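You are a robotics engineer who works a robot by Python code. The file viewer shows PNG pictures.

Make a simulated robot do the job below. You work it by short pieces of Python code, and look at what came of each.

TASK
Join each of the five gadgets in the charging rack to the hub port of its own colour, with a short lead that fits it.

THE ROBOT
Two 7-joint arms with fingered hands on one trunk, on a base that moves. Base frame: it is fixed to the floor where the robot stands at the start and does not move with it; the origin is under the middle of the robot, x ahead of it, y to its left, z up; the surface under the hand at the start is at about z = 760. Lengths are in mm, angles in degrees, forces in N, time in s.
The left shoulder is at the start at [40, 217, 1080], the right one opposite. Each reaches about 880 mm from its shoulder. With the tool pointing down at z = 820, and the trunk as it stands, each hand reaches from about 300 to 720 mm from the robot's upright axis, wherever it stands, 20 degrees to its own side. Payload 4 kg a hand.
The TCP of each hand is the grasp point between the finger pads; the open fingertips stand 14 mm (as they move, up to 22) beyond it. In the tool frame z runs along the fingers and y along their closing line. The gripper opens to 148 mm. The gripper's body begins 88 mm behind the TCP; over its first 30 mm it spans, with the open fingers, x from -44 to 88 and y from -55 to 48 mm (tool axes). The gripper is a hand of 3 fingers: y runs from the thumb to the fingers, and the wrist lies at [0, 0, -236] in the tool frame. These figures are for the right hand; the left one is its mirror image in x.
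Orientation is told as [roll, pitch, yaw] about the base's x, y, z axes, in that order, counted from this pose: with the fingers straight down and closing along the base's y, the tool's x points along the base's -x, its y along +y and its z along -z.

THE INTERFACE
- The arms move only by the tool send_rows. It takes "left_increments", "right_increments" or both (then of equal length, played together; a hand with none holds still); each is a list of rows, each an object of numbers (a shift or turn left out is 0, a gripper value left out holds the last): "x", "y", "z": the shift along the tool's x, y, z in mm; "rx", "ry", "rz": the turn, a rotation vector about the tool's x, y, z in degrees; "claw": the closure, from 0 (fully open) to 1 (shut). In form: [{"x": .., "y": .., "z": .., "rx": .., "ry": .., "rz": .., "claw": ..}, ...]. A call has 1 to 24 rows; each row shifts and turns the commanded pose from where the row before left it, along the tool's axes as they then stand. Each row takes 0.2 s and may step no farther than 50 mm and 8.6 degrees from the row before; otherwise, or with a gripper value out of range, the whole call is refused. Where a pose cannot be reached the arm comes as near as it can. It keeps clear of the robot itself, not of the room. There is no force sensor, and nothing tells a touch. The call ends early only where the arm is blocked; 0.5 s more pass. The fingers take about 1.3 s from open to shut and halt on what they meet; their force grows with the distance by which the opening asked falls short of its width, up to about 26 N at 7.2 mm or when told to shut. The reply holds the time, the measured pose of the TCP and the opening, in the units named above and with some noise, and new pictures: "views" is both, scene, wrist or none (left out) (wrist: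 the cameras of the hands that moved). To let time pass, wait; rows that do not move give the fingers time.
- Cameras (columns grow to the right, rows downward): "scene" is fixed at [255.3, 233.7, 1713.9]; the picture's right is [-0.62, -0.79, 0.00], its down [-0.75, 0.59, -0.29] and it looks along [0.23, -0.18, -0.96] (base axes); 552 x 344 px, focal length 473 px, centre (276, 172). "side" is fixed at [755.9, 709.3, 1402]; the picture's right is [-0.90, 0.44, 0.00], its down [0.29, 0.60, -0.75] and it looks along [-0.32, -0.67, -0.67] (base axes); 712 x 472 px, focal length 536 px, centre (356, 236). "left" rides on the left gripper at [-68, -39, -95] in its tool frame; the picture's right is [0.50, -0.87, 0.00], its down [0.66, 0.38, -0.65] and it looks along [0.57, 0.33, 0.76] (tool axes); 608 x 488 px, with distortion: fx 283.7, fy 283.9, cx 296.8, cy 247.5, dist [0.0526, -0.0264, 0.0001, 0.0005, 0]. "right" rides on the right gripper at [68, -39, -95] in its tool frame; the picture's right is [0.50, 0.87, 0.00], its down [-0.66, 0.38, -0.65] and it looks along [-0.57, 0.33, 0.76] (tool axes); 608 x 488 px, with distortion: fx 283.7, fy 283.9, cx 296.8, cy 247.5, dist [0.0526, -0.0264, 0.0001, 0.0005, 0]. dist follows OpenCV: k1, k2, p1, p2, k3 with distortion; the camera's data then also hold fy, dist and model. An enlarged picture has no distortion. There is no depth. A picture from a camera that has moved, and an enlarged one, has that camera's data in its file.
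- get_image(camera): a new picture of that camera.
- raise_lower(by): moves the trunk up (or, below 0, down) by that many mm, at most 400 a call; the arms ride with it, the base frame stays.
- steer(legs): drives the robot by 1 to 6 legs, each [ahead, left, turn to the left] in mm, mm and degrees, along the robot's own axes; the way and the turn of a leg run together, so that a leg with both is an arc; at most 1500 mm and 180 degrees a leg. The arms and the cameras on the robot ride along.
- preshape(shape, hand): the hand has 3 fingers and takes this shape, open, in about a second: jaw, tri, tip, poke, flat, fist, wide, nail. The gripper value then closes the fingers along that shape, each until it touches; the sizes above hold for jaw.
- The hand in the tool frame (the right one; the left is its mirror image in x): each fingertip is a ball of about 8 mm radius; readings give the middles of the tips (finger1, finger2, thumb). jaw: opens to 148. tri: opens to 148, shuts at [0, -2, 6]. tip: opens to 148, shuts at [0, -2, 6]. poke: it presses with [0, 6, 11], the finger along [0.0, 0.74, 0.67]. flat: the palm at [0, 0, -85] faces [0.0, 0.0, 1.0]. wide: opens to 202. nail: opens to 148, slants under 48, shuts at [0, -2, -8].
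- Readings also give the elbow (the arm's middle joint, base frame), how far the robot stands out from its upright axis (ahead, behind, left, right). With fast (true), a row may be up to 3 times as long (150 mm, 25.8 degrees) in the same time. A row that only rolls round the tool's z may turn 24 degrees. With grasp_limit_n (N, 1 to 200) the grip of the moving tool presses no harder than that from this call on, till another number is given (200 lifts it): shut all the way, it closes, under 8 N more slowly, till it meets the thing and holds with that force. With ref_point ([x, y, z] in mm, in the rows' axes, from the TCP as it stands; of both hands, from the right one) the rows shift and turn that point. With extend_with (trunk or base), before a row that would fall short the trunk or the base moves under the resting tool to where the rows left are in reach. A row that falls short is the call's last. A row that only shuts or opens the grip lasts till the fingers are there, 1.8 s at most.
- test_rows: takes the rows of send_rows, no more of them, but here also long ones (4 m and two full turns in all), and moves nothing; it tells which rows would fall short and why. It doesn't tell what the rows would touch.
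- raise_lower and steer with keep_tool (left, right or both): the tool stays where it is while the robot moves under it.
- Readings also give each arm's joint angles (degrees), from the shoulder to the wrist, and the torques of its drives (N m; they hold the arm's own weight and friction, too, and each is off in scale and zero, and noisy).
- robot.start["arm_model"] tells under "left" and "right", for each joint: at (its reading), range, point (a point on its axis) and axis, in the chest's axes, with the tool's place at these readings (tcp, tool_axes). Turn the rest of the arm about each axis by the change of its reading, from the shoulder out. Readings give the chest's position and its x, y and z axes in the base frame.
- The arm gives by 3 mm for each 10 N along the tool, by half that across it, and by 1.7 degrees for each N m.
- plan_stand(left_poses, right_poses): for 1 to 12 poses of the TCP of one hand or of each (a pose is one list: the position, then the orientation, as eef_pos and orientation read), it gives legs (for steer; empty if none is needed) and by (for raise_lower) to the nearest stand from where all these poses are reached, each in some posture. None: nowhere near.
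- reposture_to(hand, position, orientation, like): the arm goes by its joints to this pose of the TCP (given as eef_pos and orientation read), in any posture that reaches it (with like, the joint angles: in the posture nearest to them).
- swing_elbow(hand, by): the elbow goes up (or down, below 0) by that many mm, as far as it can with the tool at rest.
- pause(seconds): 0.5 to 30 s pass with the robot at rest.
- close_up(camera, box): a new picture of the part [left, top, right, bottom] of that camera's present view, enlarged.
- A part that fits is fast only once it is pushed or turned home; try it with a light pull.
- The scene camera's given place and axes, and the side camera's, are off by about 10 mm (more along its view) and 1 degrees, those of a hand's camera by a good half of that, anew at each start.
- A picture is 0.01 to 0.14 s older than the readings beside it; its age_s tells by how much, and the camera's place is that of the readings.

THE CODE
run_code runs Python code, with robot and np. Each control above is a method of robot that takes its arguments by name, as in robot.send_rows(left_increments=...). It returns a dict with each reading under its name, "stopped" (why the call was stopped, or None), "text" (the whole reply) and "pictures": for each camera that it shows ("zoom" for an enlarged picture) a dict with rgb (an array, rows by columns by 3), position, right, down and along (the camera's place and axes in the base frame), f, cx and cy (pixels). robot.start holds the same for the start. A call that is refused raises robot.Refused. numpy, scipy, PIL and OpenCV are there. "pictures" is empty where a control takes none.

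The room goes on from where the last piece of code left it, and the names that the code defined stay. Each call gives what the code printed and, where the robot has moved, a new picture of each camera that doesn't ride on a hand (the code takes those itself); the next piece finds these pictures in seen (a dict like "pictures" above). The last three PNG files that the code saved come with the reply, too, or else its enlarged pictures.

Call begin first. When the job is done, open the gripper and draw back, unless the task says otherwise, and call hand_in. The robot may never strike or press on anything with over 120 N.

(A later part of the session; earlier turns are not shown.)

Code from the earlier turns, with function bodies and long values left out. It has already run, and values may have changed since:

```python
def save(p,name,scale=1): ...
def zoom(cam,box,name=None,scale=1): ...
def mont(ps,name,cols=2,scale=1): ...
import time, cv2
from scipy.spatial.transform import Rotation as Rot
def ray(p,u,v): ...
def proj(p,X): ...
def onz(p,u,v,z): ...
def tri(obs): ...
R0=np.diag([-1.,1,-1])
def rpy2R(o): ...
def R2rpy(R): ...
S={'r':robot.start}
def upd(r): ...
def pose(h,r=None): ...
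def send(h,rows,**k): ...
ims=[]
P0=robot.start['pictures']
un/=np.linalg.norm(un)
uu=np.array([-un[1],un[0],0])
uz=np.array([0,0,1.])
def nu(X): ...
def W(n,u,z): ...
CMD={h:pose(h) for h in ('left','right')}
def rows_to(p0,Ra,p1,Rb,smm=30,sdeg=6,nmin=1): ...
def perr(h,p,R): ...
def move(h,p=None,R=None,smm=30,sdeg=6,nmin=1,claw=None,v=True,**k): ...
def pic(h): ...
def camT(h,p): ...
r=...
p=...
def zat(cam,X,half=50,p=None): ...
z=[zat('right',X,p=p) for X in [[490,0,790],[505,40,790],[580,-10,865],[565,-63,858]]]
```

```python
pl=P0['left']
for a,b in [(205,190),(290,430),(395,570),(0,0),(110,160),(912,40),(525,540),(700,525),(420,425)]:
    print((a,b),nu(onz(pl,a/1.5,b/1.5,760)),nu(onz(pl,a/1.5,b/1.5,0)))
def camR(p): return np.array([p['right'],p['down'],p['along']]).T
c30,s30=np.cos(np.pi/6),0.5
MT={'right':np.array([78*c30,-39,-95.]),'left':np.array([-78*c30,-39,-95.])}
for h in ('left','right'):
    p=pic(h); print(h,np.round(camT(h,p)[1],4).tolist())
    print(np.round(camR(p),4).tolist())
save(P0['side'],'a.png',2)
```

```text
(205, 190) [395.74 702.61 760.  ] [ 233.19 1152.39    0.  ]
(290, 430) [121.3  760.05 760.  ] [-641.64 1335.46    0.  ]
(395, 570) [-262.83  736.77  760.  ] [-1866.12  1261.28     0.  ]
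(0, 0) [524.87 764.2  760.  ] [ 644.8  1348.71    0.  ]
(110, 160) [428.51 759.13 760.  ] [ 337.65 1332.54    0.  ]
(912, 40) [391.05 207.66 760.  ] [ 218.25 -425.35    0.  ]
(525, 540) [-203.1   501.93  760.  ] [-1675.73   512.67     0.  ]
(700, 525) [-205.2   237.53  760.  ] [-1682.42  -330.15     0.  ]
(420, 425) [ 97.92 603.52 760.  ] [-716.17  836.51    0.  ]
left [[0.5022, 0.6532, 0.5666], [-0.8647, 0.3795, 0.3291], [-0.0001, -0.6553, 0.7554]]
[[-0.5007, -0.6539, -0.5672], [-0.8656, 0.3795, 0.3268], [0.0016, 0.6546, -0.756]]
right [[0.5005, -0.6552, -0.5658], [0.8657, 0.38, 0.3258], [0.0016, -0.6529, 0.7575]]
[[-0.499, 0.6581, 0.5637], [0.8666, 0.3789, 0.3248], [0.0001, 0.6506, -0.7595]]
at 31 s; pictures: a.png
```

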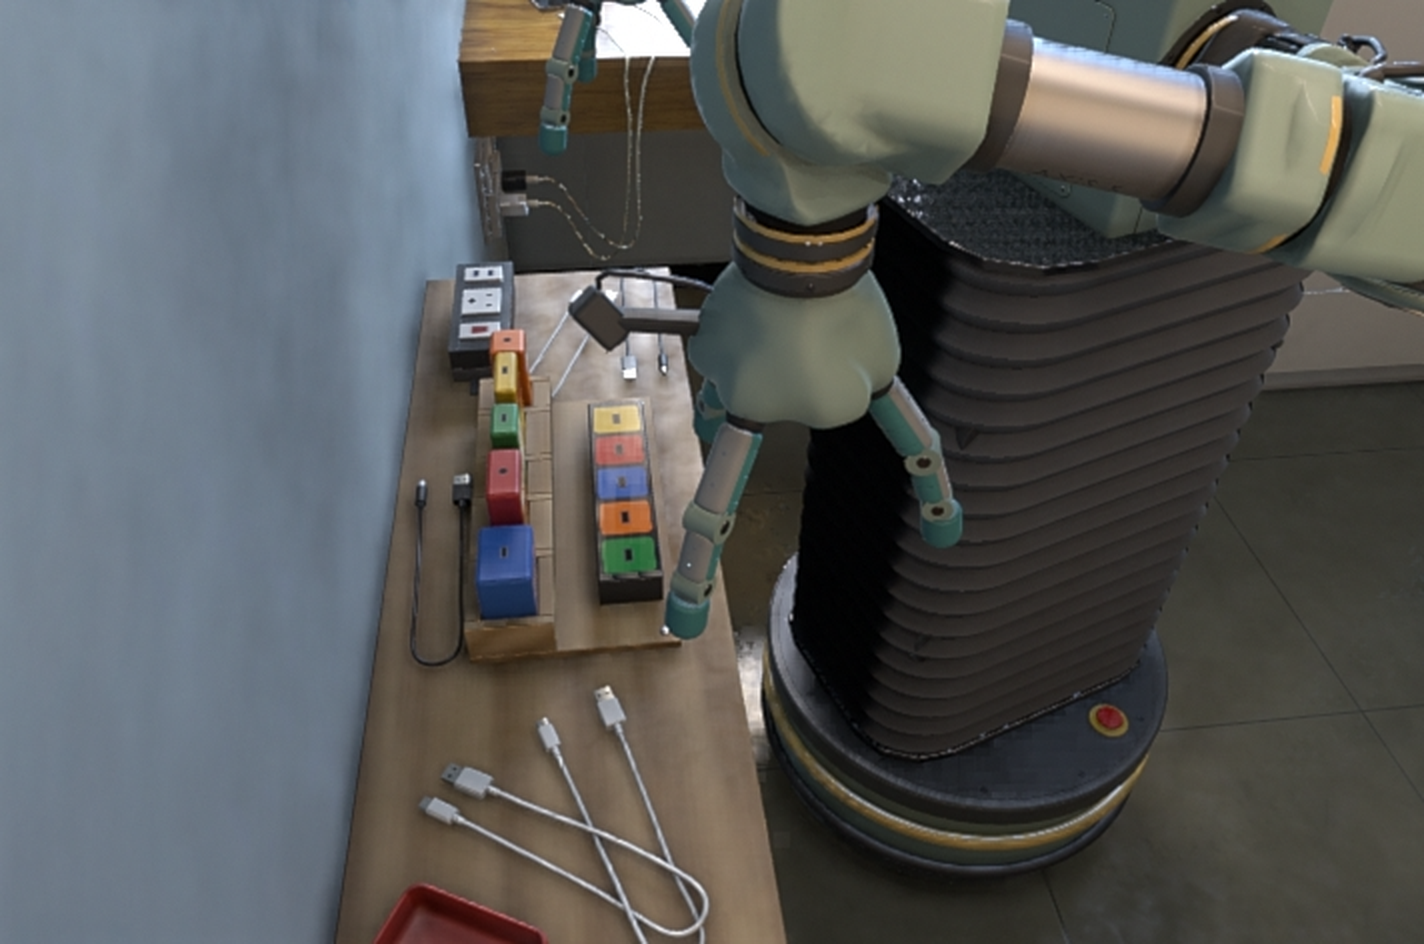

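```python
al=np.array([-0.5662,0.3269,0.7567]); al/=np.linalg.norm(al)
rt=np.array([0.5,c30,0]); dn=np.cross(al,rt)
MR={'right':np.array([rt,dn,al]).T}
al2=al*[-1,1,1]; rt2=np.array([0.5,-c30,0]); MR['left']=np.array([rt2,np.cross(al2,rt2),al2]).T
print(MR)
def orth(R):
    U,_,V=np.linalg.svd(R); return U@V
def tool_of(h,p):
    R=orth(camR(p))@MR[h].T; return np.array(p['position'])-R@MT[h],R
def tool(h): return tool_of(h,pic(h))
for h in ('left','right'):
    t=tool(h); print(t[0],R2rpy(t[1]),CMD[h][0])
    CMD[h]=t
move('left',[440,300,1030],rpy2R([0,0,0]))
move('right',[440,-150,1030],rpy2R([0,0,0]))
for h in ('left','right'):
    t=tool(h); print(t[0],R2rpy(t[1]),CMD[h][0])
r=upd(robot.steer(legs=[[0,0,-18.7],[0,230,0]])); print(r['text'])
for h in ('left','right'):
    t=tool(h); print(nu(t[0]),R2rpy(t[1])); CMD[h]=t
```

```text
{'right': array([[ 0.5 , -0.66, -0.57],
       [ 0.87,  0.38,  0.33],
       [ 0.  , -0.65,  0.76]]), 'left': array([[ 0.5 ,  0.66,  0.57],
       [-0.87,  0.38,  0.33],
       [ 0.  , -0.65,  0.76]])}
[ 534.92  358.68 1014.68] [-0.05  0.1  -0.05] [ 534.7  360.2 1013. ]
[499.84  18.24 952.97] [-0.11  0.21 -0.06] [500.  20. 950.]
left at nu [ 321.8   425.41 1030.7 ] err [0.1 1.4 0.7] [-0.1 -0.1  0.2] j [120.3, 53.9, -96.7, 104.7, -114.3, 128.4, -83.8]
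right at nu [ 463.25   -5.16 1028.6 ] err [-2.3 -1.8 -1.4] [ 0.4 -0.2 -0.1] j [111.0, 35.6, -83.5, 106.5, -113.8, 127.7, 118.9]
[ 440.74  300.42 1030.38] [-0.09  0.12  0.02] [ 440.  300. 1030.]
[ 437.48 -151.3  1029.66] [ 0.26 -0.24 -0.2 ] [ 440. -150. 1030.]
time_s: 38.2
left_eef_pos: [585.5, 359.5, 1030.0]
left_orientation: [-0.1, 0.1, -18.5]
left_gripper_width: 0.0
left_shape: nail
left_fingertips: [[-4.3, 4.7, -8.4], [5.8, 3.3, -8.6], [-0.1, -4.9, -9.2]]
left_joint angles: [120.2, 54.0, -96.8, 104.6, -114.2, 128.4, -84.0]
left_joint torques: [14.7, -6.09, 5.23, -4.36, -0.32, -0.36, 0.21]
left_elbow: [466.0, 606.0, 1197.8]
right_eef_pos: [438.7, -67.4, 1029.3]
right_orientation: [0.3, -0.1, -18.7]
right_gripper_width: 147.8
right_shape: jaw
right_fingertips: [[71.2, 40.7, 6.4], [-71.2, 41.0, 5.7], [-0.3, -81.6, 5.5]]
right_joint angles: [111.1, 35.5, -83.6, 106.5, -113.8, 127.8, 118.9]
right_joint torques: [11.97, -0.1, 4.61, -1.34, -0.03, -0.12, 0.12]
right_elbow: [259.1, -273.4, 1196.4]
trunk travel left (down, up): [-250.0, 256.0]
robot x, y, heading: [70.1, 213.8, -18.5]
stands out: [535.0, 276.0, 565.0, 469.0]
chest position: [75.6, 214.9, 1079.0]
chest axes: [[0.9481, -0.3179, -0.0043], [0.3179, 0.9481, -0.0002], [0.0041, -0.0012, 1.0]]
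[ 441.39  527.   1030.31] [ -0.11   0.15 -18.61]
[ 436.88   76.28 1030.04] [  0.31  -0.11 -18.71]
at 38 s; pictures: scene, side
```

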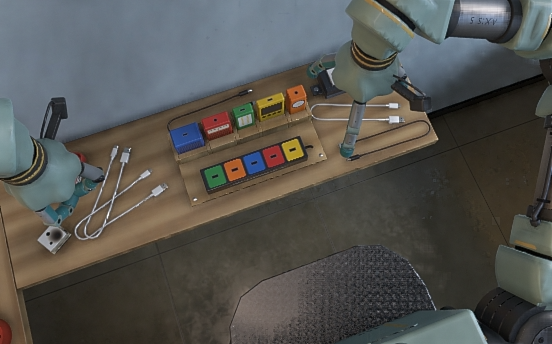

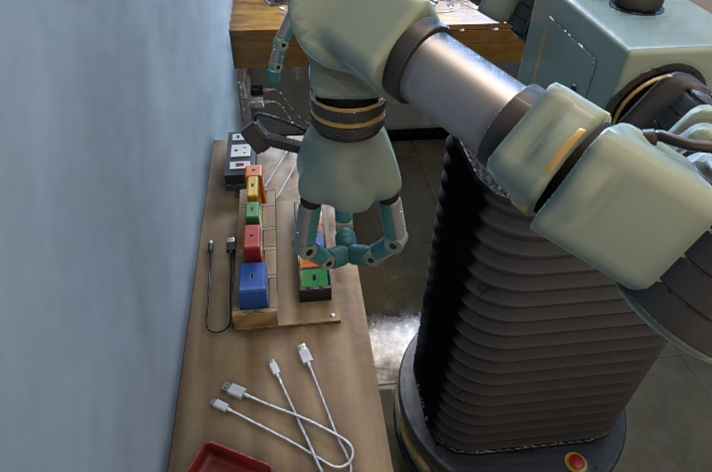

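```python
T=np.array([un,uu,uz])
CAL={}   # corrections
def conv(p,cam):
    q=dict(p); q['cam']=cam
    pos=T@np.array(p['position'],float); Rc=T@orth(camR(p))
    q['raw']=(pos,Rc)
    return recal(q)
def recal(q):
    pos,Rc=q['raw']
    if q['cam'] in CAL:
        c=CAL[q['cam']]; pos=pos+Rc@c[:3]; Rc=Rc@Rot.from_rotvec(c[3:6]).as_matrix()
    q['position']=pos; q['right'],q['down'],q['along']=Rc.T
    return q
def pic(cam): return conv(robot.get_image(camera=cam)['pictures'][cam],cam)
def zoom(cam,box,name=None,scale=1):
    p=conv(robot.close_up(camera=cam,box=[int(b) for b in box])['pictures']['zoom'],cam)
    if name: save(p,name,scale)
    return p
def tool_of(h,p):
    pos,Rc=p['raw']; R=Rc@MR[h].T; return pos-R@MT[h],R
def pose(h,r=None):
    r=r or S['r']; return T@np.array(r[h+'_eef_pos'],float),T@rpy2R(r[h+'_orientation'])
def Rv(yaw): return rpy2R([0,0,yaw])
def rerr(Rm,R): return np.degrees(Rot.from_matrix(Rm@R.T).as_rotvec())
CUR={}
def move(h,p=None,R=None,smm=30,sdeg=6,nmin=1,claw=None,v=True,**k):
    p0,Ra=CMD[h]
    p=p0 if p is None else np.array(p,float); R=Ra if R is None else R
    rows=rows_to(p0,Ra,p,R,smm,sdeg,nmin)
    if claw is not None: rows[0]['claw']=claw
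    for i in range(0,len(rows),24):
        r=send(h,rows[i:i+24],**k)
        if r['stopped']:
            print('STOPPED',h,r['stopped']); CMD[h]=CUR[h]=tool(h); return False
    CMD[h]=(p,R); CUR[h]=t=tool(h)
    e,a=t[0]-p,rerr(t[1],R)
    if v or np.linalg.norm(e)>4: print(h,'at',t[0],'err',e,a,'j',S['r'][h+'_joint angles'])
    return True
def sync(h): CMD[h]=CUR[h]=tool(h)
for h in ('left','right'): sync(h)
def find_port(z,X):
    im=z['rgb'].astype(float); c=proj(z,X)
    mx=im.max(2); mn=im.min(2); sat=(mx-mn)/(mx+15)
    from scipy import ndimage as ndi
    m=ndi.gaussian_filter(sat,1.0)<0.33
    lab,n=ndi.label(m); best=None
    s=z['f']/((np.array(X)-z['position'])@z['along'])
    for i in range(1,n+1):
        mm=ndi.binary_fill_holes(lab==i); a=mm.sum()/s**2
        if a<15 or a>170: continue
        ys,xs=np.nonzero(mm)
        if xs.min()==0 or ys.min()==0 or xs.max()==im.shape[1]-1 or ys.max()==im.shape[0]-1: continue
        # rim must be brighter than the middle
        inner=ndi.binary_erosion(mm,iterations=max(1,int(1.2*s)))
        if inner.sum()<3: continue
        rim=mm&~inner
        if np.percentile(mn[rim],85)<np.median(mn[inner])+25: continue
        d=np.hypot(xs.mean()-c[0],ys.mean()-c[1])/s
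        if best is None or d<best[0]: best=(d,xs.mean(),ys.mean(),a)
    return best
PORT={'gb':T@[647.5,157.8,833],'gr':T@[626.4,95.5,854],'gg':T@[608,42,861],'gy':T@[589.6,-12.8,866],'go':T@[571.9,-65.3,858.5],
      'hy':T@[499.2,-1.1,790],'hr':T@[512.5,38.6,790],'hb':T@[525.8,78.7,790],'ho':T@[539.3,118.7,790],'hg':T@[552.6,158.6,790]}
print(PORT)
OBS=[]
def observe(cam,keys=None,tol=18,tag=None):
    p=pic(cam); H,Wd=p['rgb'].shape[:2]; out=[]
    for k in keys or PORT:
        X=PORT[k]
        if (X-p['position'])@p['along']<40: continue
        c=proj(p,X)
        if not(15<c[0]<Wd-15 and 15<c[1]<H-15): continue
        z=zat(cam,X,half=Wd/12,p=p); b=find_port(z,X)
        if b and b[0]<tol:
            q={a:v for a,v in z.items() if a!='rgb'}; OBS.append((k,q,b[1],b[2],tag)); out.append((k,round(b[0],1),round(b[3])))
    print(cam,out)
observe('scene',tag='sc');observe('side',tag='sd')
for i,(p,y) in enumerate([((470,150,950),0),((480,260,930),0),((480,300,950),-50),((490,260,950),-110),((500,170,940),-60),((500,120,940),30)]):
    move('right',p,Rv(y),sdeg=8); observe('right',tag='r%d'%i)
```

```text
{'gb': array([564.04, 355.  , 833.  ]), 'gr': array([563.78, 289.22, 854.  ]), 'gg': array([563.3 , 232.65, 861.  ]), 'gy': array([563.23, 174.84, 866.  ]), 'go': array([563.09, 119.44, 858.5 ]), 'hy': array([473.78, 157.27, 790.  ]), 'hr': array([473.81, 199.14, 790.  ]), 'hb': array([473.7 , 241.38, 790.  ]), 'ho': array([473.82, 283.6 , 790.  ]), 'hg': array([473.78, 325.66, 790.  ])}
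scene [('gb', np.float64(9.7), 50), ('gr', np.float64(9.4), 46), ('gg', np.float64(9.0), 59), ('gy', np.float64(9.1), 52), ('go', np.float64(8.8), 44), ('hy', np.float64(8.4), 98), ('hr', np.float64(8.8), 99), ('hb', np.float64(8.9), 93), ('ho', np.float64(9.3), 98), ('hg', np.float64(9.6), 107)]
side [('gb', np.float64(10.1), 40), ('gr', np.float64(9.7), 38), ('gy', np.float64(9.1), 44), ('go', np.float64(9.0), 38), ('hg', np.float64(9.2), 84)]
right at [469.5  149.82 948.35] err [-0.5  -0.18 -1.65] [-0.09  0.08  0.32] j [100.7, 24.4, -85.2, 101.0, -119.5, 119.8, 126.6]
right [('gb', np.float64(9.9), 38), ('gr', np.float64(6.3), 36), ('gg', np.float64(2.4), 47), ('gy', np.float64(1.4), 46), ('go', np.float64(5.5), 44), ('hy', np.float64(7.7), 124), ('hr', np.float64(7.9), 118), ('hb', np.float64(8.9), 107), ('ho', np.float64(10.7), 102), ('hg', np.float64(12.6), 104)]
right at [479.87 259.87 929.18] err [-0.13 -0.13 -0.82] [-0.11  0.12  0.25] j [98.4, 7.9, -85.9, 88.0, -121.5, 117.5, 131.0]
right [('gb', np.float64(5.4), 40), ('gr', np.float64(2.2), 41), ('gg', np.float64(4.8), 52), ('gy', np.float64(9.5), 57), ('hy', np.float64(13.7), 160), ('hr', np.float64(9.5), 146), ('hb', np.float64(6.9), 126), ('ho', np.float64(6.6), 125), ('hg', np.float64(8.0), 118)]
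right at [479.12 300.41 950.36] err [-0.88  0.41  0.36] [-0.31  0.07 -0.04] j [94.7, 0.3, -76.9, 80.6, -135.1, 130.8, 173.5]
right [('gb', np.float64(4.0), 52), ('gr', np.float64(3.2), 45), ('gg', np.float64(6.8), 48), ('gy', np.float64(9.9), 45), ('go', np.float64(12.3), 37), ('hy', np.float64(15.0), 116), ('hr', np.float64(13.1), 120), ('hb', np.float64(11.7), 116), ('ho', np.float64(11.0), 131), ('hg', np.float64(11.4), 139)]
right at [483.72 285.56 951.63] err [-6.28 25.56  1.63] [ 0.01  0.38 40.58] j [86.8, -0.5, -64.3, 81.5, -162.4, 153.6, 174.0]
right [('gb', np.float64(5.9), 61), ('gr', np.float64(2.9), 48), ('gg', np.float64(6.0), 49), ('gy', np.float64(8.7), 44), ('go', np.float64(10.6), 35), ('hy', np.float64(13.6), 106), ('hr', np.float64(12.4), 113), ('hb', np.float64(11.5), 113), ('ho', np.float64(11.6), 134), ('hg', np.float64(12.9), 149)]
right at [551.07 223.3  941.97] err [51.07 53.3   1.97] [ 0.    0.33 40.7 ] j [94.8, 7.9, -78.8, 72.2, -135.4, 129.1, 127.8]
right [('gb', np.float64(11.9), 57), ('gr', np.float64(6.3), 54), ('gg', np.float64(3.9), 64), ('gy', np.float64(7.7), 67), ('go', np.float64(12.7), 59)]
right at [580.75 185.7  941.03] err [80.75 65.7   1.03] [-0.18  0.57 40.09] j [101.7, 10.1, -92.6, 65.3, -118.1, 116.3, 36.4]
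right [('gb', np.float64(8.2), 41), ('gr', np.float64(6.7), 39), ('gg', np.float64(4.3), 55), ('gy', np.float64(3.7), 65), ('go', np.float64(7.5), 73), ('hy', np.float64(10.4), 127), ('hr', np.float64(9.5), 118), ('hb', np.float64(9.4), 98), ('ho', np.float64(9.8), 88), ('hg', np.float64(10.1), 79)]
at 49 s; pictures: scene, side, 187_zoom.png, 188_zoom.png, 189_zoom.png
```

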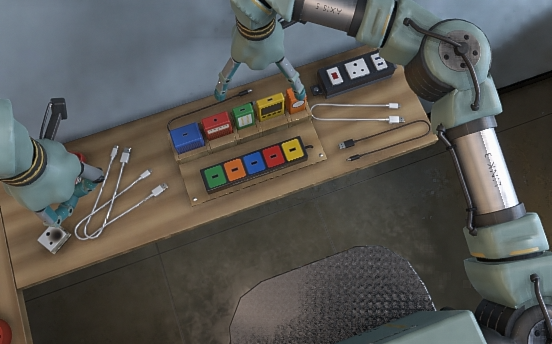

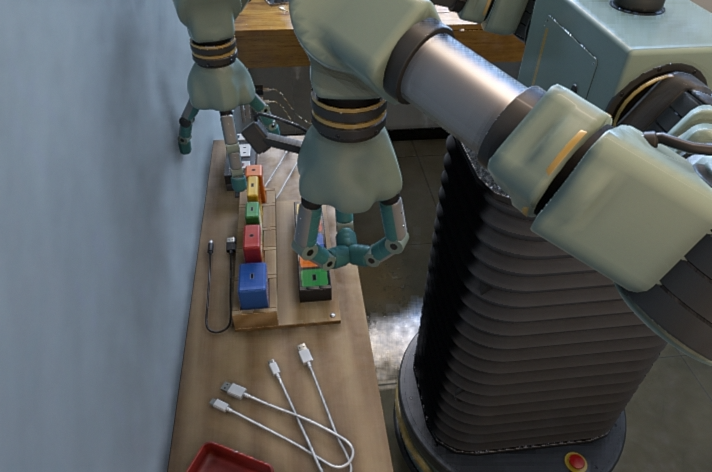

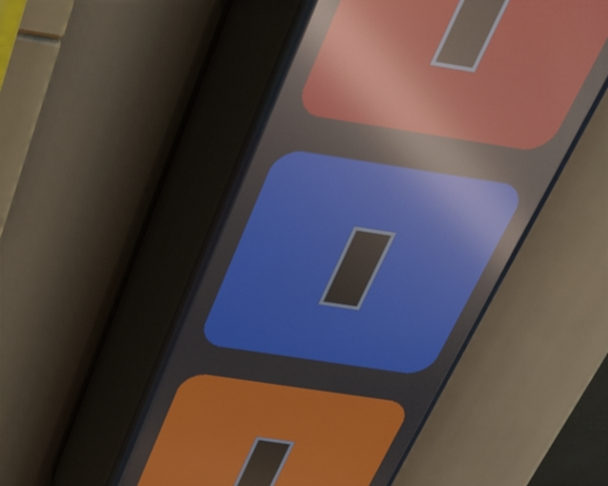

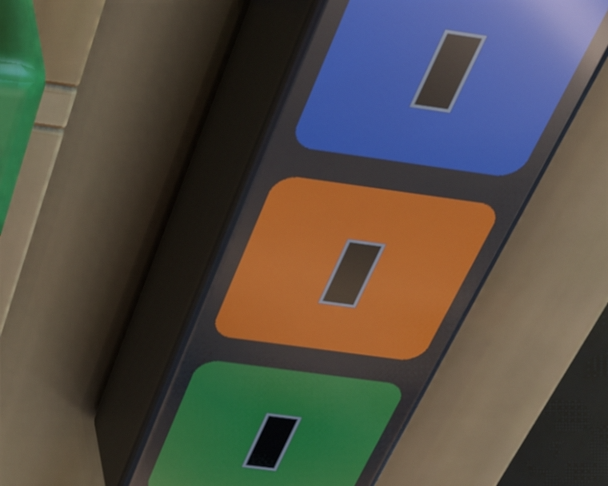

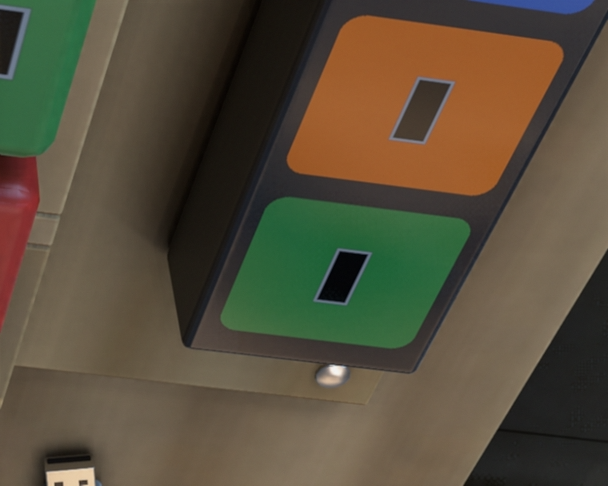

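```python
class Short(Exception): pass
def move(h,p=None,R=None,smm=30,sdeg=6,nmin=1,claw=None,v=True,tol=6,atol=3,test=True,**k):
    p0,Ra=CMD[h]
    p=p0 if p is None else np.array(p,float); R=Ra if R is None else R
    rows=rows_to(p0,Ra,p,R,smm,sdeg,nmin)
    if claw is not None: rows[0]['claw']=claw
    for i in range(0,len(rows),24):
        r=send(h,rows[i:i+24],**k)
        if r['stopped'] or 'short' in r['text']:
            sync(h); raise Short(h+' '+str(r['stopped'])+' | '+r['text'][:400]+' at '+str(CUR[h][0]))
    CMD[h]=(p,R); CUR[h]=t=tool(h)
    e,a=t[0]-p,rerr(t[1],R)
    if v: print(h,'at',t[0],'err',e,a,'j',S['r'][h+'_joint angles'])
    if np.linalg.norm(e)>tol or np.linalg.norm(a)>atol:
        sync(h); raise Short('%s off %s %s | %s'%(h,e,a,r['text'][:300]))
    return True
sync('right')
print(R2rpy(CMD['right'][1]))
move('right',(490,185,960))
r=robot.test_rows(right_increments=[{'rz':60},{'rz':60},{'rz':60}]); print(r)
r=robot.test_rows(right_increments=[{'rz':-60},{'rz':-60}]); print(r)
```

```text
[ 0.31  0.5  70.1 ]
right at [492.28 184.45 958.64] err [ 2.28 -0.55 -1.36] [ 0.28 -0.63  0.39] j [102.0, 18.1, -86.2, 92.3, -119.3, 119.6, 54.1]
{'stopped': None, 'text': 'right hand would fall short: row 3 (row 3: joint 5, 7 at its end (1 is at the shoulder); short by 1.0 mm and 32.0 degrees; another posture of the arm reaches the last pose; with extend_with the robot looks for a place from which the rows are in reach)\nright fingertips at the last pose, as now bent (base frame): [[602.0, 50.0, 952.0], [514.0, -62.0, 953.0], [461.0, 70.0, 952.0]]', 'right hand would fall short': 'row 3 (row 3: joint 5, 7 at its end (1 is at the shoulder); short by 1.0 mm and 32.0 degrees; another posture of the arm reaches the last pose; with extend_with the robot looks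 for a place from which the rows are in reach)', 'right fingertips at the last pose, as now bent (base frame)': [[602.0, 50.0, 952.0], [514.0, -62.0, 953.0], [461.0, 70.0, 952.0]], 'pictures': {}}
{'stopped': None, 'text': 'every row is in reach\nright fingertips at the last pose, as now bent (base frame): [[590.0, -31.0, 952.0], [450.0, -11.0, 953.0], [537.0, 101.0, 952.0]]', 'every row is in reach': '', 'right fingertips at the last pose, as now bent (base frame)': [[590.0, -31.0, 952.0], [450.0, -11.0, 953.0], [537.0, 101.0, 952.0]], 'pictures': {}}
at 50 s; pictures: scene, side
```

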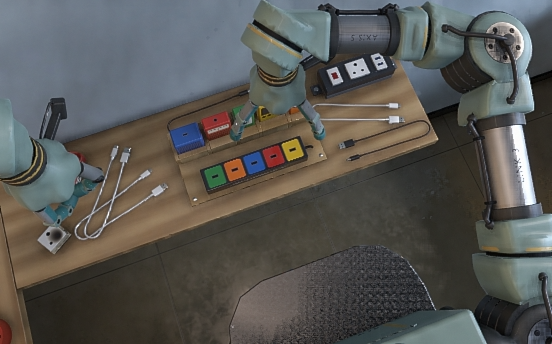

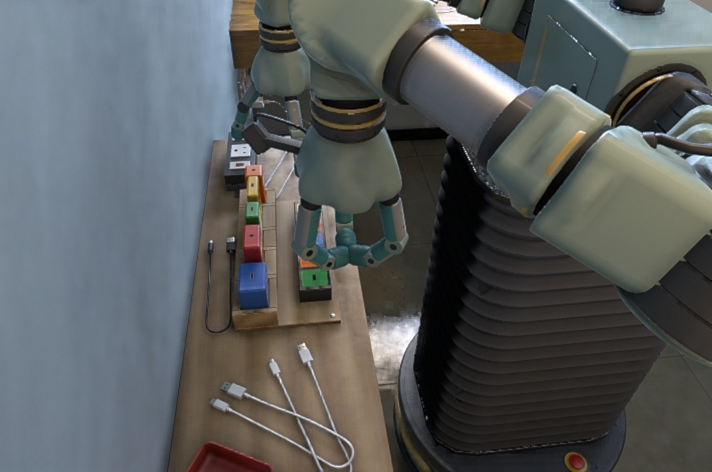

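```python
def reach(h,rows):
    t=robot.test_rows(**{h+'_increments':rows})['text']
    return 'every row is in reach' in t, t.split('\n')[0]
def move(h,p=None,R=None,smm=30,sdeg=6,nmin=1,claw=None,v=True,tol=6,atol=3,test=True,**k):
    p0,Ra=CMD[h]
    p=p0 if p is None else np.array(p,float); R=Ra if R is None else R
    rows=rows_to(p0,Ra,p,R,smm,sdeg,nmin)
    if test and (np.linalg.norm(p-p0)>8 or np.linalg.norm(rerr(R,Ra))>3):
        ok,t=reach(h,rows if len(rows)<=24 else rows_to(p0,Ra,p,R,1e4,1e3,20))
        if not ok: raise Short('not moved: '+t)
    if claw is not None: rows[0]['claw']=claw
    for i in range(0,len(rows),24):
        r=send(h,rows[i:i+24],**k)
        if r['stopped'] or 'short' in r['text']:
            sync(h); raise Short(h+' '+str(r['stopped'])+' | '+r['text'][:400]+' at '+str(CUR[h][0]))
    CMD[h]=(p,R); CUR[h]=t=tool(h)
    e,a=t[0]-p,rerr(t[1],R)
    if v: print(h,'at',t[0],'err',e,a,'j',S['r'][h+'_joint angles'])
    if np.linalg.norm(e)>tol or np.linalg.norm(a)>atol:
        sync(h); raise Short('%s off %s %s | %s'%(h,e,a,r['text'][:300]))
    return True
def RE(roll,pitch,yaw):  # yaw first, then tilt about bench axes
    return Rot.from_rotvec(np.radians([roll,pitch,0])).as_matrix()@Rv(yaw)
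def observe(cam,keys=None,tol=18,tag=None):
    p=pic(cam); H,Wd=p['rgb'].shape[:2]; out=[]
    for k in keys or PORT:
        X=PORT[k]
        if (X-p['position'])@p['along']<40: continue
        c=proj(p,X)
        if not(15<c[0]<Wd-15 and 15<c[1]<H-15): continue
        z=zat(cam,X,half=Wd/12,p=p); b=find_port(z,X)
        if b and b[0]<tol:
            q={a:v for a,v in z.items() if a!='rgb'}; OBS.append((k,q,b[1],b[2],tag)); out.append('%s:%.1f'%(k,b[0]))
    print(cam,' '.join(out))
for i,(p,R) in enumerate([((490,190,940),Rv(150)),((490,250,940),Rv(210)),((470,240,930),Rv(270)),((460,200,930),RE(0,-20,270)),((470,170,940),RE(20,0,180)),((470,140,940),RE(20,-15,60))]):
    move('right',p,R,sdeg=8); observe('right',tag='R%d'%i)
move('right',(440,20,1020),Rv(60))
```

```text
right at [491.96 189.85 939.75] err [ 1.96 -0.15 -0.25] [ 0.04 -0.26  0.41] j [105.6, 17.6, -95.0, 93.2, -110.2, 107.8, -20.1]
right gg:8.1 gy:3.7 go:3.3 hy:5.7 hr:7.5 ho:10.9 hg:12.9
right at [492.03 250.83 939.41] err [ 2.03  0.83 -0.59] [-0.09 -0.15  0.33] j [107.7, 8.3, -98.3, 85.8, -104.9, 103.6, -77.2]
right gg:3.1 gy:2.6 go:3.8 hy:8.4 hr:9.2 hb:10.4 ho:12.6
right at [472.39 239.76 929.68] err [ 2.39 -0.24 -0.32] [ 0.13 -0.2   0.36] j [109.6, 10.7, -101.3, 93.0, -101.3, 97.9, -131.3]
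right gb:14.8 gr:4.8 gg:0.8 gy:4.2 go:6.5 hy:9.5 hr:9.0 hb:9.4 ho:11.7
right at [463.19 199.5  929.64] err [ 3.19 -0.5  -0.36] [ 0.03 -0.33  0.52] j [113.1, 18.1, -103.2, 117.7, -121.4, 92.6, -108.4]
right gr:10.4 gg:3.2 gy:1.9 go:4.9 hy:9.7 hr:10.3 hb:12.6
right at [473.79 168.41 939.92] err [ 3.79 -1.59 -0.08] [ 0.17 -0.56  0.44] j [96.5, 33.5, -83.6, 105.6, -104.9, 94.0, -46.0]
right gy:3.9 hy:6.2 hr:7.9 ho:11.8 hg:14.1
right at [471.61 138.92 940.74] err [ 1.61 -1.08  0.74] [-0.02 -0.27  0.24] j [84.2, 39.0, -68.0, 121.0, -128.8, 103.5, 77.8]
right gb:7.0 gr:5.8 gg:4.1 gy:3.4 go:6.2 hy:3.6 hr:4.6 hb:5.8 ho:7.0
right at [ 443.16   18.45 1018.74] err [ 3.16 -1.55 -1.26] [ 0.39 -0.5   0.3 ] j [108.5, 43.6, -83.0, 108.2, -118.2, 130.1, 50.2]
at 67 s; pictures: scene, side, 268_zoom.png, 269_zoom.png, 270_zoom.png
```

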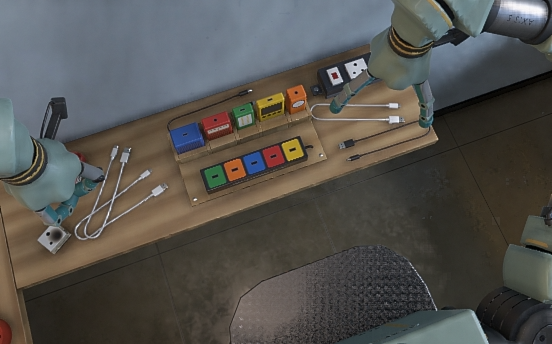

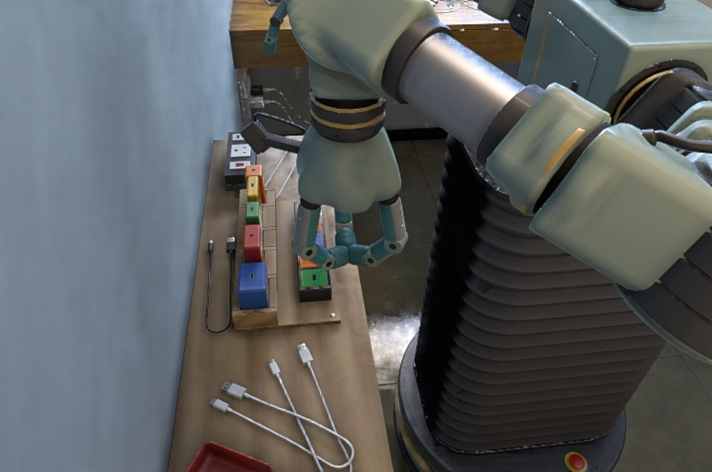

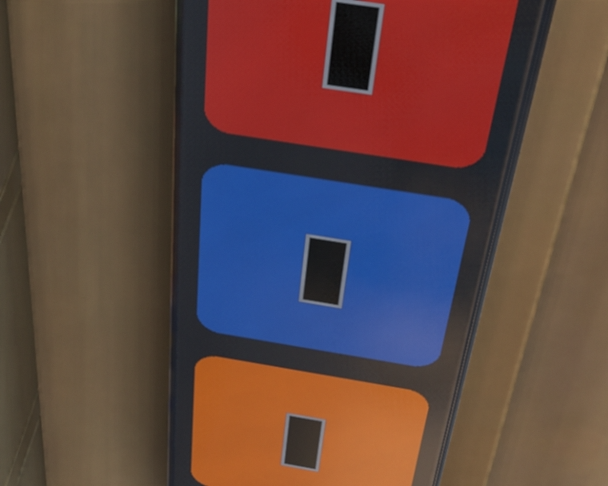

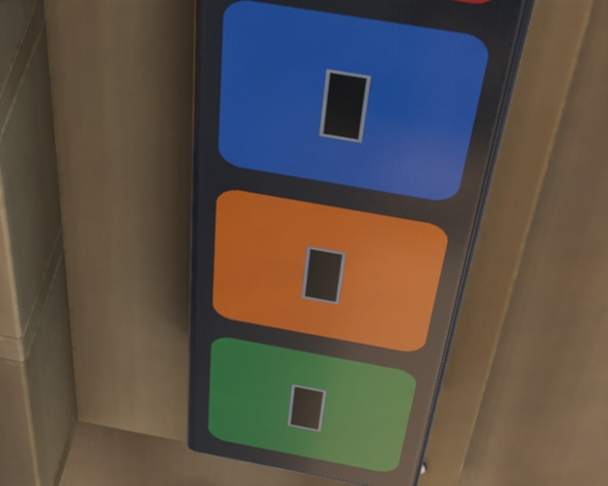

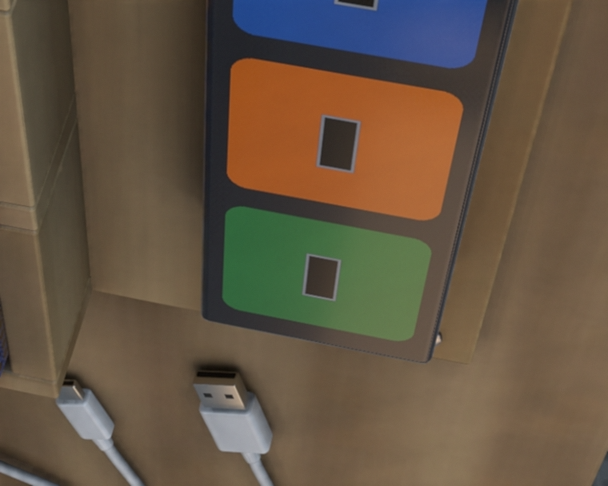

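```python
upd(robot.preshape(shape='tip',hand='left')); sync('left')
for i,(p,R) in enumerate([((480,330,960),Rv(0)),((490,300,940),Rv(70)),((480,310,940),Rv(140)),((480,250,935),Rv(200)),((470,270,935),RE(0,-20,220)),((470,330,940),RE(-20,0,150)),((490,260,940),RE(-15,-10,60)),((490,220,940),Rv(-30))]):
    move('left',p,R,sdeg=8); observe('left',tag='L%d'%i)
move('left',(440,480,1020),Rv(90))
from scipy.optimize import least_squares
cams=['right','left','scene','side']; keys=list(PORT)
def resid(x,obs,prior=True):
    out=[]
    for k,q,u,v,tag in obs:
        c=x[6*cams.index(q['cam']):][:6]; pos,Rc=q['raw']
        pos=pos+Rc@c[:3]; Rc=Rc@Rot.from_rotvec(c[3:]/300).as_matrix()
        X=x[24+3*keys.index(k):][:3]; d=Rc.T@(X-pos)
        w=1 if q['cam'] in('left','right') else 0.7
        out+= [w*(d[0]-(u-q['cx'])/q['f']*d[2]),w*(d[1]-(v-q['cy'])/q['f']*d[2])]
    if prior: out+=list(x[:24]*0.01)
    return np.array(out)
x0=np.r_[np.zeros(24),np.concatenate([PORT[k] for k in keys])]
sol=least_squares(resid,x0,args=(OBS,),loss='soft_l1',f_scale=0.3)
x=sol.x
for i,c in enumerate(cams): print(c,x[6*i:6*i+3],np.degrees(x[6*i+3:6*i+6]/300))
for i,k in enumerate(keys): print(k,x[24+3*i:27+3*i])
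r=resid(x,OBS,False).reshape(-1,2)
for t in dict.fromkeys(o[4] for o in OBS):
    m=np.array([o[4]==t for o in OBS]); print(t,m.sum(),np.median(r[m],0),r[m].std(0))
```

```text
left at [479.   332.68 960.22] err [-1.    2.68  0.22] [-0.06  0.14 -0.01] j [104.2, 28.0, -89.3, 100.4, -115.3, 116.5, -55.9]
left gb:12.0 hr:10.8 hb:8.9 ho:7.8
left at [490.39 300.57 940.96] err [0.39 0.57 0.96] [-0.12  0.15  0.12] j [95.9, 22.9, -81.4, 96.7, -126.7, 124.4, 11.5]
left gr:6.8 gg:7.0 hy:5.0 hr:4.3 hb:3.3 ho:2.8
left at [480.16 310.57 941.16] err [0.16 0.57 1.16] [-0.05  0.02  0.34] j [90.5, 23.7, -73.1, 99.9, -137.4, 135.5, 76.4]
left gb:5.6 gr:6.8 gg:8.0 gy:9.8 hy:7.2 hr:6.7 hb:5.9 ho:5.2 hg:4.5
left at [480.91 250.04 935.1 ] err [0.91 0.04 0.1 ] [ 0.1  -0.09  0.35] j [87.9, 14.7, -73.0, 95.3, -141.7, 135.5, 139.7]
left gb:7.7 gr:9.0 gg:10.1 gy:11.8 go:12.9 hy:9.8 hr:9.3 hb:8.6 ho:8.0 hg:7.4
left at [471.87 270.9  934.8 ] err [ 1.87  0.9  -0.2 ] [-0.03 -0.06  0.32] j [87.6, 19.9, -73.9, 117.7, -156.5, 135.5, 172.0]
left gb:4.5 gr:6.3 gg:7.9 gy:10.2 hy:8.7 hr:7.7 hb:6.4 ho:5.2 hg:4.1
left at [470.21 332.4  941.79] err [0.21 2.4  1.79] [-0.06 -0.09  0.02] j [83.8, 37.4, -65.2, 107.5, -118.8, 112.9, 93.7]
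left gb:6.5 gr:7.2 gg:7.9 gy:9.3 go:10.1 hy:6.3 hr:5.9 hb:5.2 ho:4.6 hg:4.0
left at [490.94 261.76 941.57] err [0.94 1.76 1.57] [ 0.02 -0.13 -0.06] j [95.5, 28.0, -81.4, 108.4, -120.3, 99.5, 20.7]
left gg:4.8 gy:5.0 go:5.8 hy:2.1 hr:2.0 hb:2.5 ho:3.8
left at [490.8  219.05 940.38] err [ 0.8  -0.95  0.38] [0.15 0.01 0.27] j [107.9, 10.7, -98.5, 88.1, -105.0, 103.6, -76.7]
left gb:12.7 gr:12.2 gg:11.5 hy:8.4 hr:8.0 ho:8.2 hg:8.4
left at [ 439.92  483.01 1020.5 ] err [-0.08  3.01  0.5 ] [-0.2  -0.21  0.3 ] j [115.7, 49.9, -93.1, 108.3, -112.8, 124.5, 16.5]
right [ 2.97 -1.65 10.04] [-0.42 -0.14  0.16]
left [ -2.48   8.82 -13.01] [-0.03  0.14 -0.71]
scene [ -1.72 -12.09  -6.77] [-0.41  0.1   0.24]
side [ 9.69 -7.22  2.69] [-0.28  0.25 -1.  ]
gb [557.87 355.69 839.94]
gr [558.02 289.81 859.84]
gg [558.27 233.14 865.68]
gy [558.35 175.38 869.7 ]
go [558.29 119.66 861.76]
hy [467.94 158.85 797.45]
hr [467.85 201.01 797.41]
hb [467.75 243.18 797.7 ]
ho [467.75 285.2  797.46]
hg [467.72 327.25 797.24]
sc 10 [-0.  0.] [0.04 0.02]
sd 5 [0.01 0.01] [0.03 0.05]
r0 10 [-0.03  0.61] [0.12 0.32]
r1 9 [-0.1  -0.99] [0.23 0.35]
r2 10 [0.14 0.29] [0.3  0.15]
r3 10 [ 0.55 -0.33] [0.31 0.1 ]
r4 5 [-0.19 -0.87] [0.11 0.13]
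r5 10 [-0.16  0.28] [0.16 0.25]
R0 7 [0.36 0.28] [0.1  0.15]
R1 7 [0.37 0.34] [0.14 0.22]
R2 9 [-0.4  -0.19] [0.25 0.09]
R3 7 [-0.02 -0.08] [0.1  0.16]
R4 5 [-0.91  0.12] [0.25 0.07]
R5 9 [ 0.02 -0.25] [0.06 0.17]
L0 4 [ 0.55 -0.34] [0.05 0.21]
L1 6 [-0.65 -0.2 ] [0.22 0.11]
L2 9 [ 0.17 -0.68] [0.17 0.22]
L3 10 [0.33 0.42] [0.27 0.21]
L4 9 [-0.16 -1.08] [0.28 0.4 ]
L5 10 [-0.05  0.73] [0.43 0.38]
L6 7 [ 0.42 -0.07] [0.29 0.09]
L7 7 [-0.9   0.59] [0.28 0.27]
at 92 s; pictures: scene, side, 376_zoom.png, 377_zoom.png, 378_zoom.png
```

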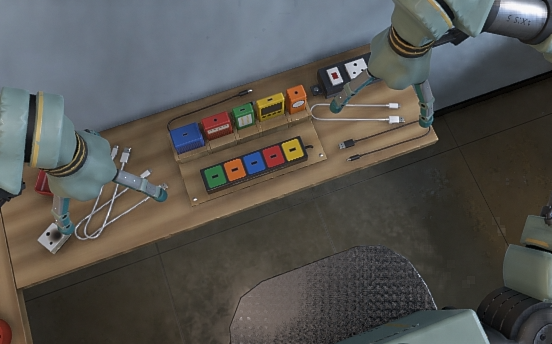

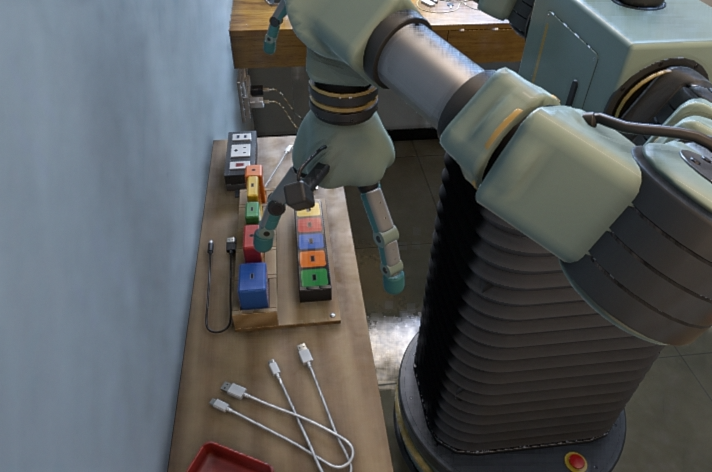

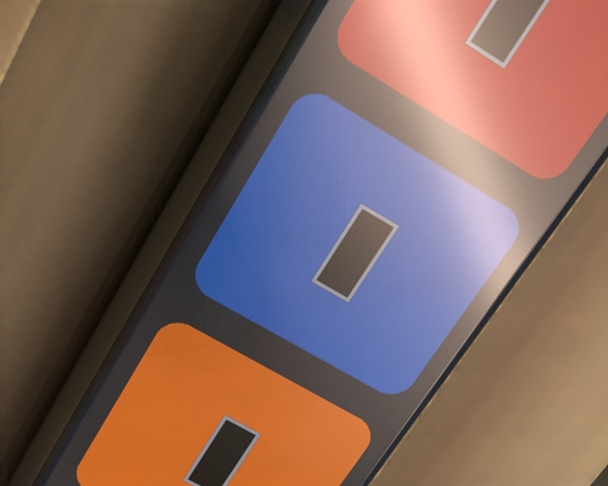

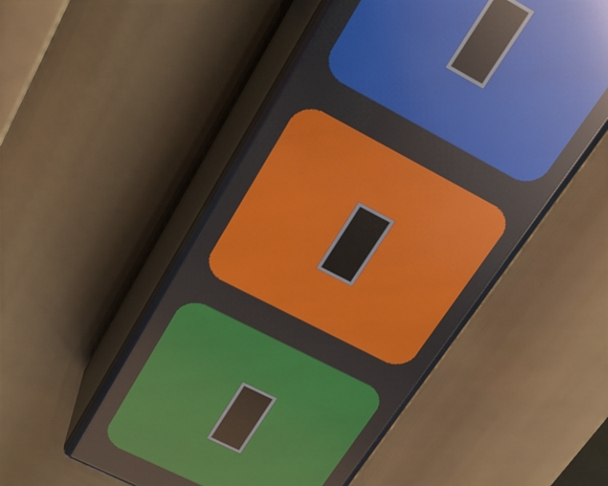

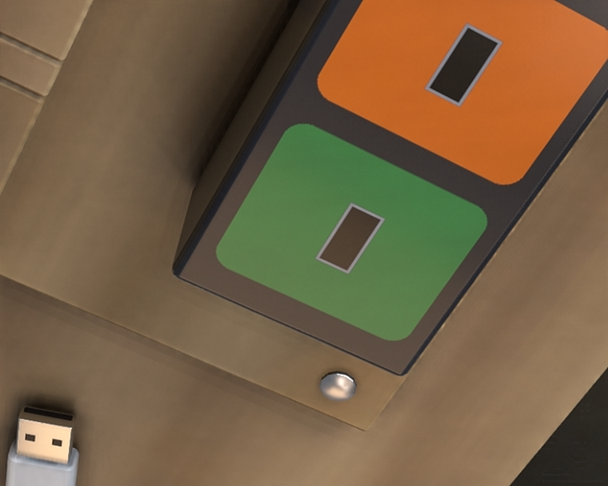

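```python
tags=[t for t in dict.fromkeys(o[4] for o in OBS) if t not in('sc','sd')]
def resid2(x,obs,prior=True):
    out=[]
    for k,q,u,v,tag in obs:
        c=x[6*cams.index(q['cam']):][:6]; pos,Rc=q['raw']
        pos=pos+Rc@c[:3]; Rc=Rc@Rot.from_rotvec(c[3:]/300).as_matrix()
        if tag in tags:
            e=x[54+6*tags.index(tag):][:6]; pos=pos+e[:3]; Rc=Rot.from_rotvec(e[3:]/300).as_matrix()@Rc
        X=x[24+3*keys.index(k):][:3]; d=Rc.T@(X-pos)
        out+= [(d[0]-(u-q['cx'])/q['f']*d[2])/0.08,(d[1]-(v-q['cy'])/q['f']*d[2])/0.08]
    if prior: out+=list(x[:24]/8)+list(x[54:]/0.5)
    return np.array(out)
sol2=least_squares(resid2,np.r_[x,np.zeros(6*len(tags))],args=(OBS,),loss='soft_l1',f_scale=2,max_nfev=25)
x2=sol2.x
for i,c in enumerate(cams): print(c,x2[6*i:6*i+3],np.degrees(x2[6*i+3:6*i+6]/300)); CAL[c]=np.r_[x2[6*i:6*i+3],x2[6*i+3:6*i+6]/300]
for i,k in enumerate(keys): PORT[k]=x2[24+3*i:27+3*i].copy(); print(k,PORT[k])
print(resid2(x2,OBS,False).std()*0.08, x2[54:].reshape(-1,6).std(0))
def draw(p,pts,col=(255,0,255),rad=None,im=None):
    im=np.ascontiguousarray(p['rgb']).copy() if im is None else im
    for X in pts:
        c=proj(p,X); r=2 if rad is None else rad*p['f']/np.linalg.norm(np.array(X)-p['position'])
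        cv2.circle(im,(int(round(c[0]*8)),int(round(c[1]*8))),int(r*8),col,1,cv2.LINE_AA,3)
    return im
def tips(h,t=None):
    t=t or tool(h); return [t[0]+t[1]@np.array(f) for f in S['r'][h+'_fingertips']]
ims=[]
upd(robot.preshape(shape='tip',hand='right'))
for c in (0.85,):
  for h in ('left','right'):
    send(h,[{'claw':c}]); sync(h); t=CUR[h]
    z=zat(h,t[0],half=110); ims.append(draw(z,tips(h),rad=8))
for h,o in (('left','side'),('right','scene')):
    z=zat(o,CUR[h][0],half=60); ims.append(draw(z,tips(h),rad=8))
mont(ims,'a.png')
```

```text
right [ 3.85 -1.18 10.65] [-0.16 -0.34  0.07]
left [ -1.92   7.33 -12.04] [-0.17 -0.02 -0.61]
scene [-2.34 -7.66 -6.5 ] [-0.17  0.12  0.34]
side [ 7.12 -4.2   2.82] [-0.13  0.41 -0.97]
gb [558.27 355.91 838.77]
gr [558.23 290.02 858.9 ]
gg [558.25 233.23 864.9 ]
gy [558.24 175.42 868.92]
go [558.2  119.67 860.97]
hy [467.94 158.98 796.57]
hr [467.95 201.13 796.56]
hb [467.95 243.3  796.55]
ho [467.95 285.46 796.6 ]
hg [467.95 327.64 796.56]
0.02381499923254725 [0.48 0.47 0.51 0.19 0.18 0.28]
at 100 s; pictures: scene, side, a.png
```

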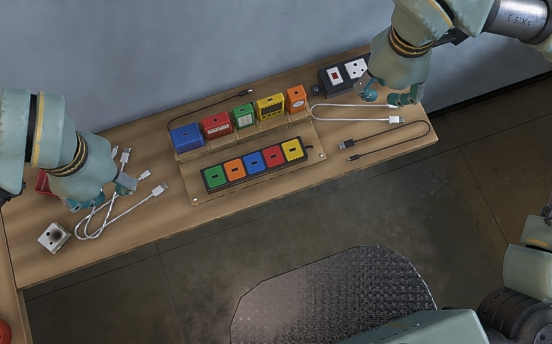

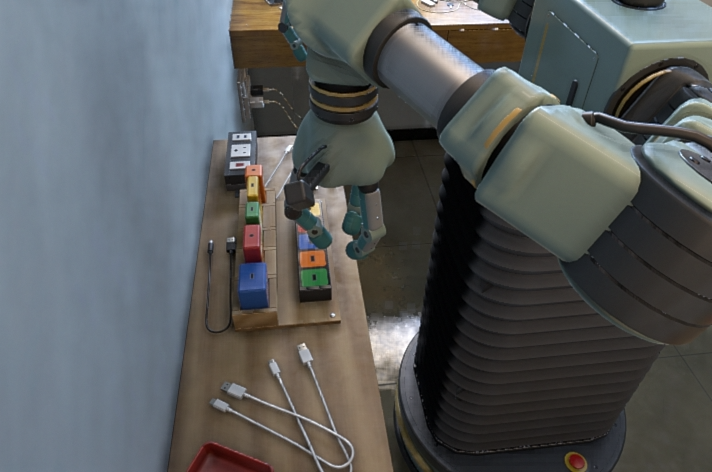

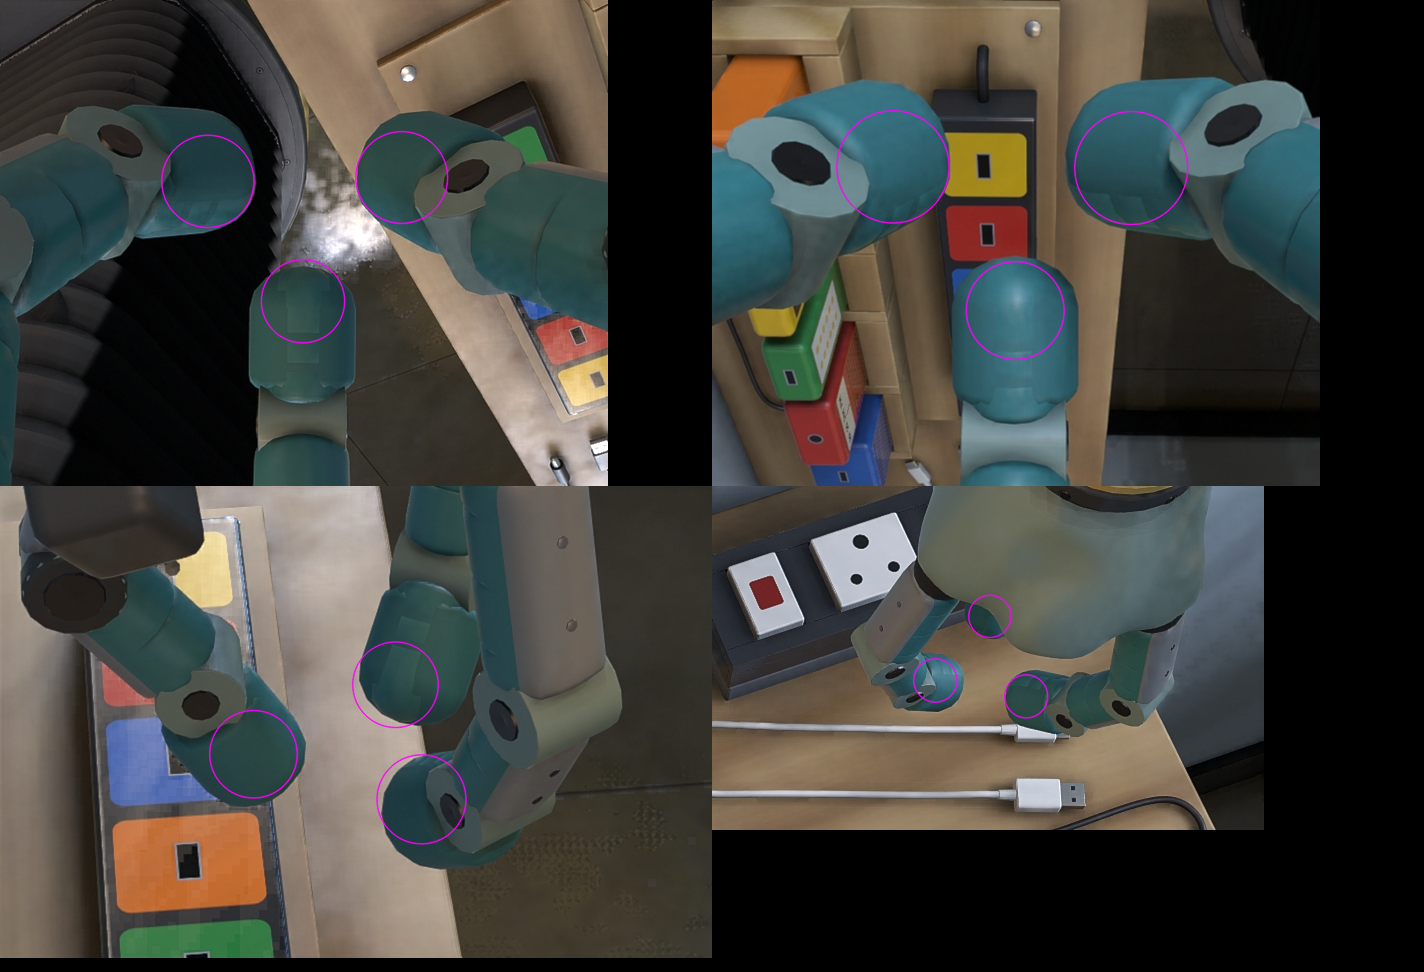

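```python
def resid3(x,obs):
    g=lambda k:x[24+3*keys.index(k):][:3]
    return np.r_[resid2(x,obs),(np.linalg.norm(g('hy')-g('hg'))-168)/0.01]
x3=least_squares(resid3,x2,args=(OBS,),max_nfev=15).x
for i,c in enumerate(cams): print(c,x3[6*i:6*i+3],np.degrees(x3[6*i+3:6*i+6]/300)); CAL[c]=np.r_[x3[6*i:6*i+3],x3[6*i+3:6*i+6]/300]
for i,k in enumerate(keys): PORT[k]=x3[24+3*i:27+3*i].copy(); print(k,PORT[k])
print(x3[54:].reshape(-1,6).std(0))
def ortho(p,n0,n1,u0,u1,z,res=0.25):
    # top view: up = +n, left = +u
    ns=np.arange(n1,n0,-res); us=np.arange(u1,u0,-res)
    N,U=np.meshgrid(ns,us,indexing='ij'); X=np.stack([N,U,np.full_like(N,z)],-1)-p['position']
    c=X@camR(p); x,y=c[...,0]/c[...,2],c[...,1]/c[...,2]
    if p.get('dist') is not None:
        k1,k2,p1,p2,k3=p['dist']; r2=x*x+y*y; s=1+k1*r2+k2*r2*r2
        x,y=x*s+2*p1*x*y+p2*(r2+2*x*x), y*s+p1*(r2+2*y*y)+2*p2*x*y
    mx=(p['cx']+p['f']*x).astype('float32'); my=(p['cy']+p.get('fy',p['f'])*y).astype('float32')
    mx[c[...,2]<=0]=-1
    return cv2.remap(np.ascontiguousarray(p['rgb']),mx,my,cv2.INTER_CUBIC)
def grid(im,n0,n1,u0,u1,res,step=50):
    im=im.copy()
    for n in np.arange(np.ceil(n0/step)*step,n1,step):
        y=int(round((n1-n)/res)); cv2.line(im,(0,y),(12,y),(255,255,0),1); cv2.putText(im,'%d'%n,(14,y+4),0,0.4,(255,255,0),1)
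        for u in np.arange(np.ceil(u0/step)*step,u1,step):
            xx=int(round((u1-u)/res)); cv2.drawMarker(im,(xx,y),(255,255,0),cv2.MARKER_CROSS,7,1)
    for u in np.arange(np.ceil(u0/step)*step,u1,step):
        xx=int(round((u1-u)/res)); cv2.line(im,(xx,0),(xx,12),(255,255,0),1); cv2.putText(im,'%d'%u,(xx-10,24),0,0.4,(255,255,0),1)
    return im
def topview(cam='scene',n0=370,n1=700,u0=-180,u1=720,z=764,res=0.6,nt=4):
    p=pic(cam); out=None
    edges=np.linspace(u0,u1,nt+1); H,Wd=p['rgb'].shape[:2]
    out=ortho(p,n0,n1,u0,u1,z,res)
    for a,b in zip(edges[:-1],edges[1:]):
        cs=np.array([proj(p,[n,u,z]) for n in (n0,n1) for u in (a,b)])
        lo=np.maximum(cs.min(0),0); hi=np.minimum(cs.max(0),[Wd,H])
        if (hi-lo).min()<10: continue
        q=zoom(cam,[lo[0],lo[1],hi[0],hi[1]]); o=ortho(q,n0,n1,u0,u1,z,res)
        i0,i1=int((u1-b)/res),int((u1-a)/res); m=o[:,i0:i1].min(2)>0
        out[:,i0:i1][m]=o[:,i0:i1][m]
    return grid(out,n0,n1,u0,u1,res)
move('left',(330,600,1080),Rv(90)); move('right',(330,-150,1080),Rv(60))
save(topview(nt=5),'a.png')
save(topview('side',nt=5),'b.png')
```

```text
right [ 3.86 -1.41 11.44] [-0.16 -0.33  0.07]
left [ -1.92   7.07 -11.15] [-0.16 -0.02 -0.6 ]
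scene [-2.44 -7.78 -2.79] [-0.16  0.12  0.34]
side [ 6.66 -4.28  6.24] [-0.13  0.42 -0.97]
gb [558.07 355.45 838.75]
gr [558.02 289.82 858.79]
gg [558.04 233.25 864.76]
gy [558.03 175.66 868.76]
go [557.99 120.13 860.84]
hy [468.09 159.29 796.69]
hr [468.09 201.28 796.69]
hb [468.09 243.29 796.67]
ho [468.1  285.29 796.73]
hg [468.1  327.29 796.7 ]
[0.49 0.48 0.5  0.22 0.2  0.28]
left at [ 326.38  599.16 1083.2 ] err [-3.62 -0.84  3.2 ] [ 0.29 -0.08  0.09] j [139.9, 69.7, -102.9, 116.5, -118.3, 147.2, -8.3]
right at [ 331.67 -150.35 1079.48] err [ 1.67 -0.35 -0.52] [-0.02  0.06  0.12] j [133.8, 70.6, -96.4, 115.2, -124.3, 152.4, 16.2]
at 104 s; pictures: scene, side, a.png, b.png
```

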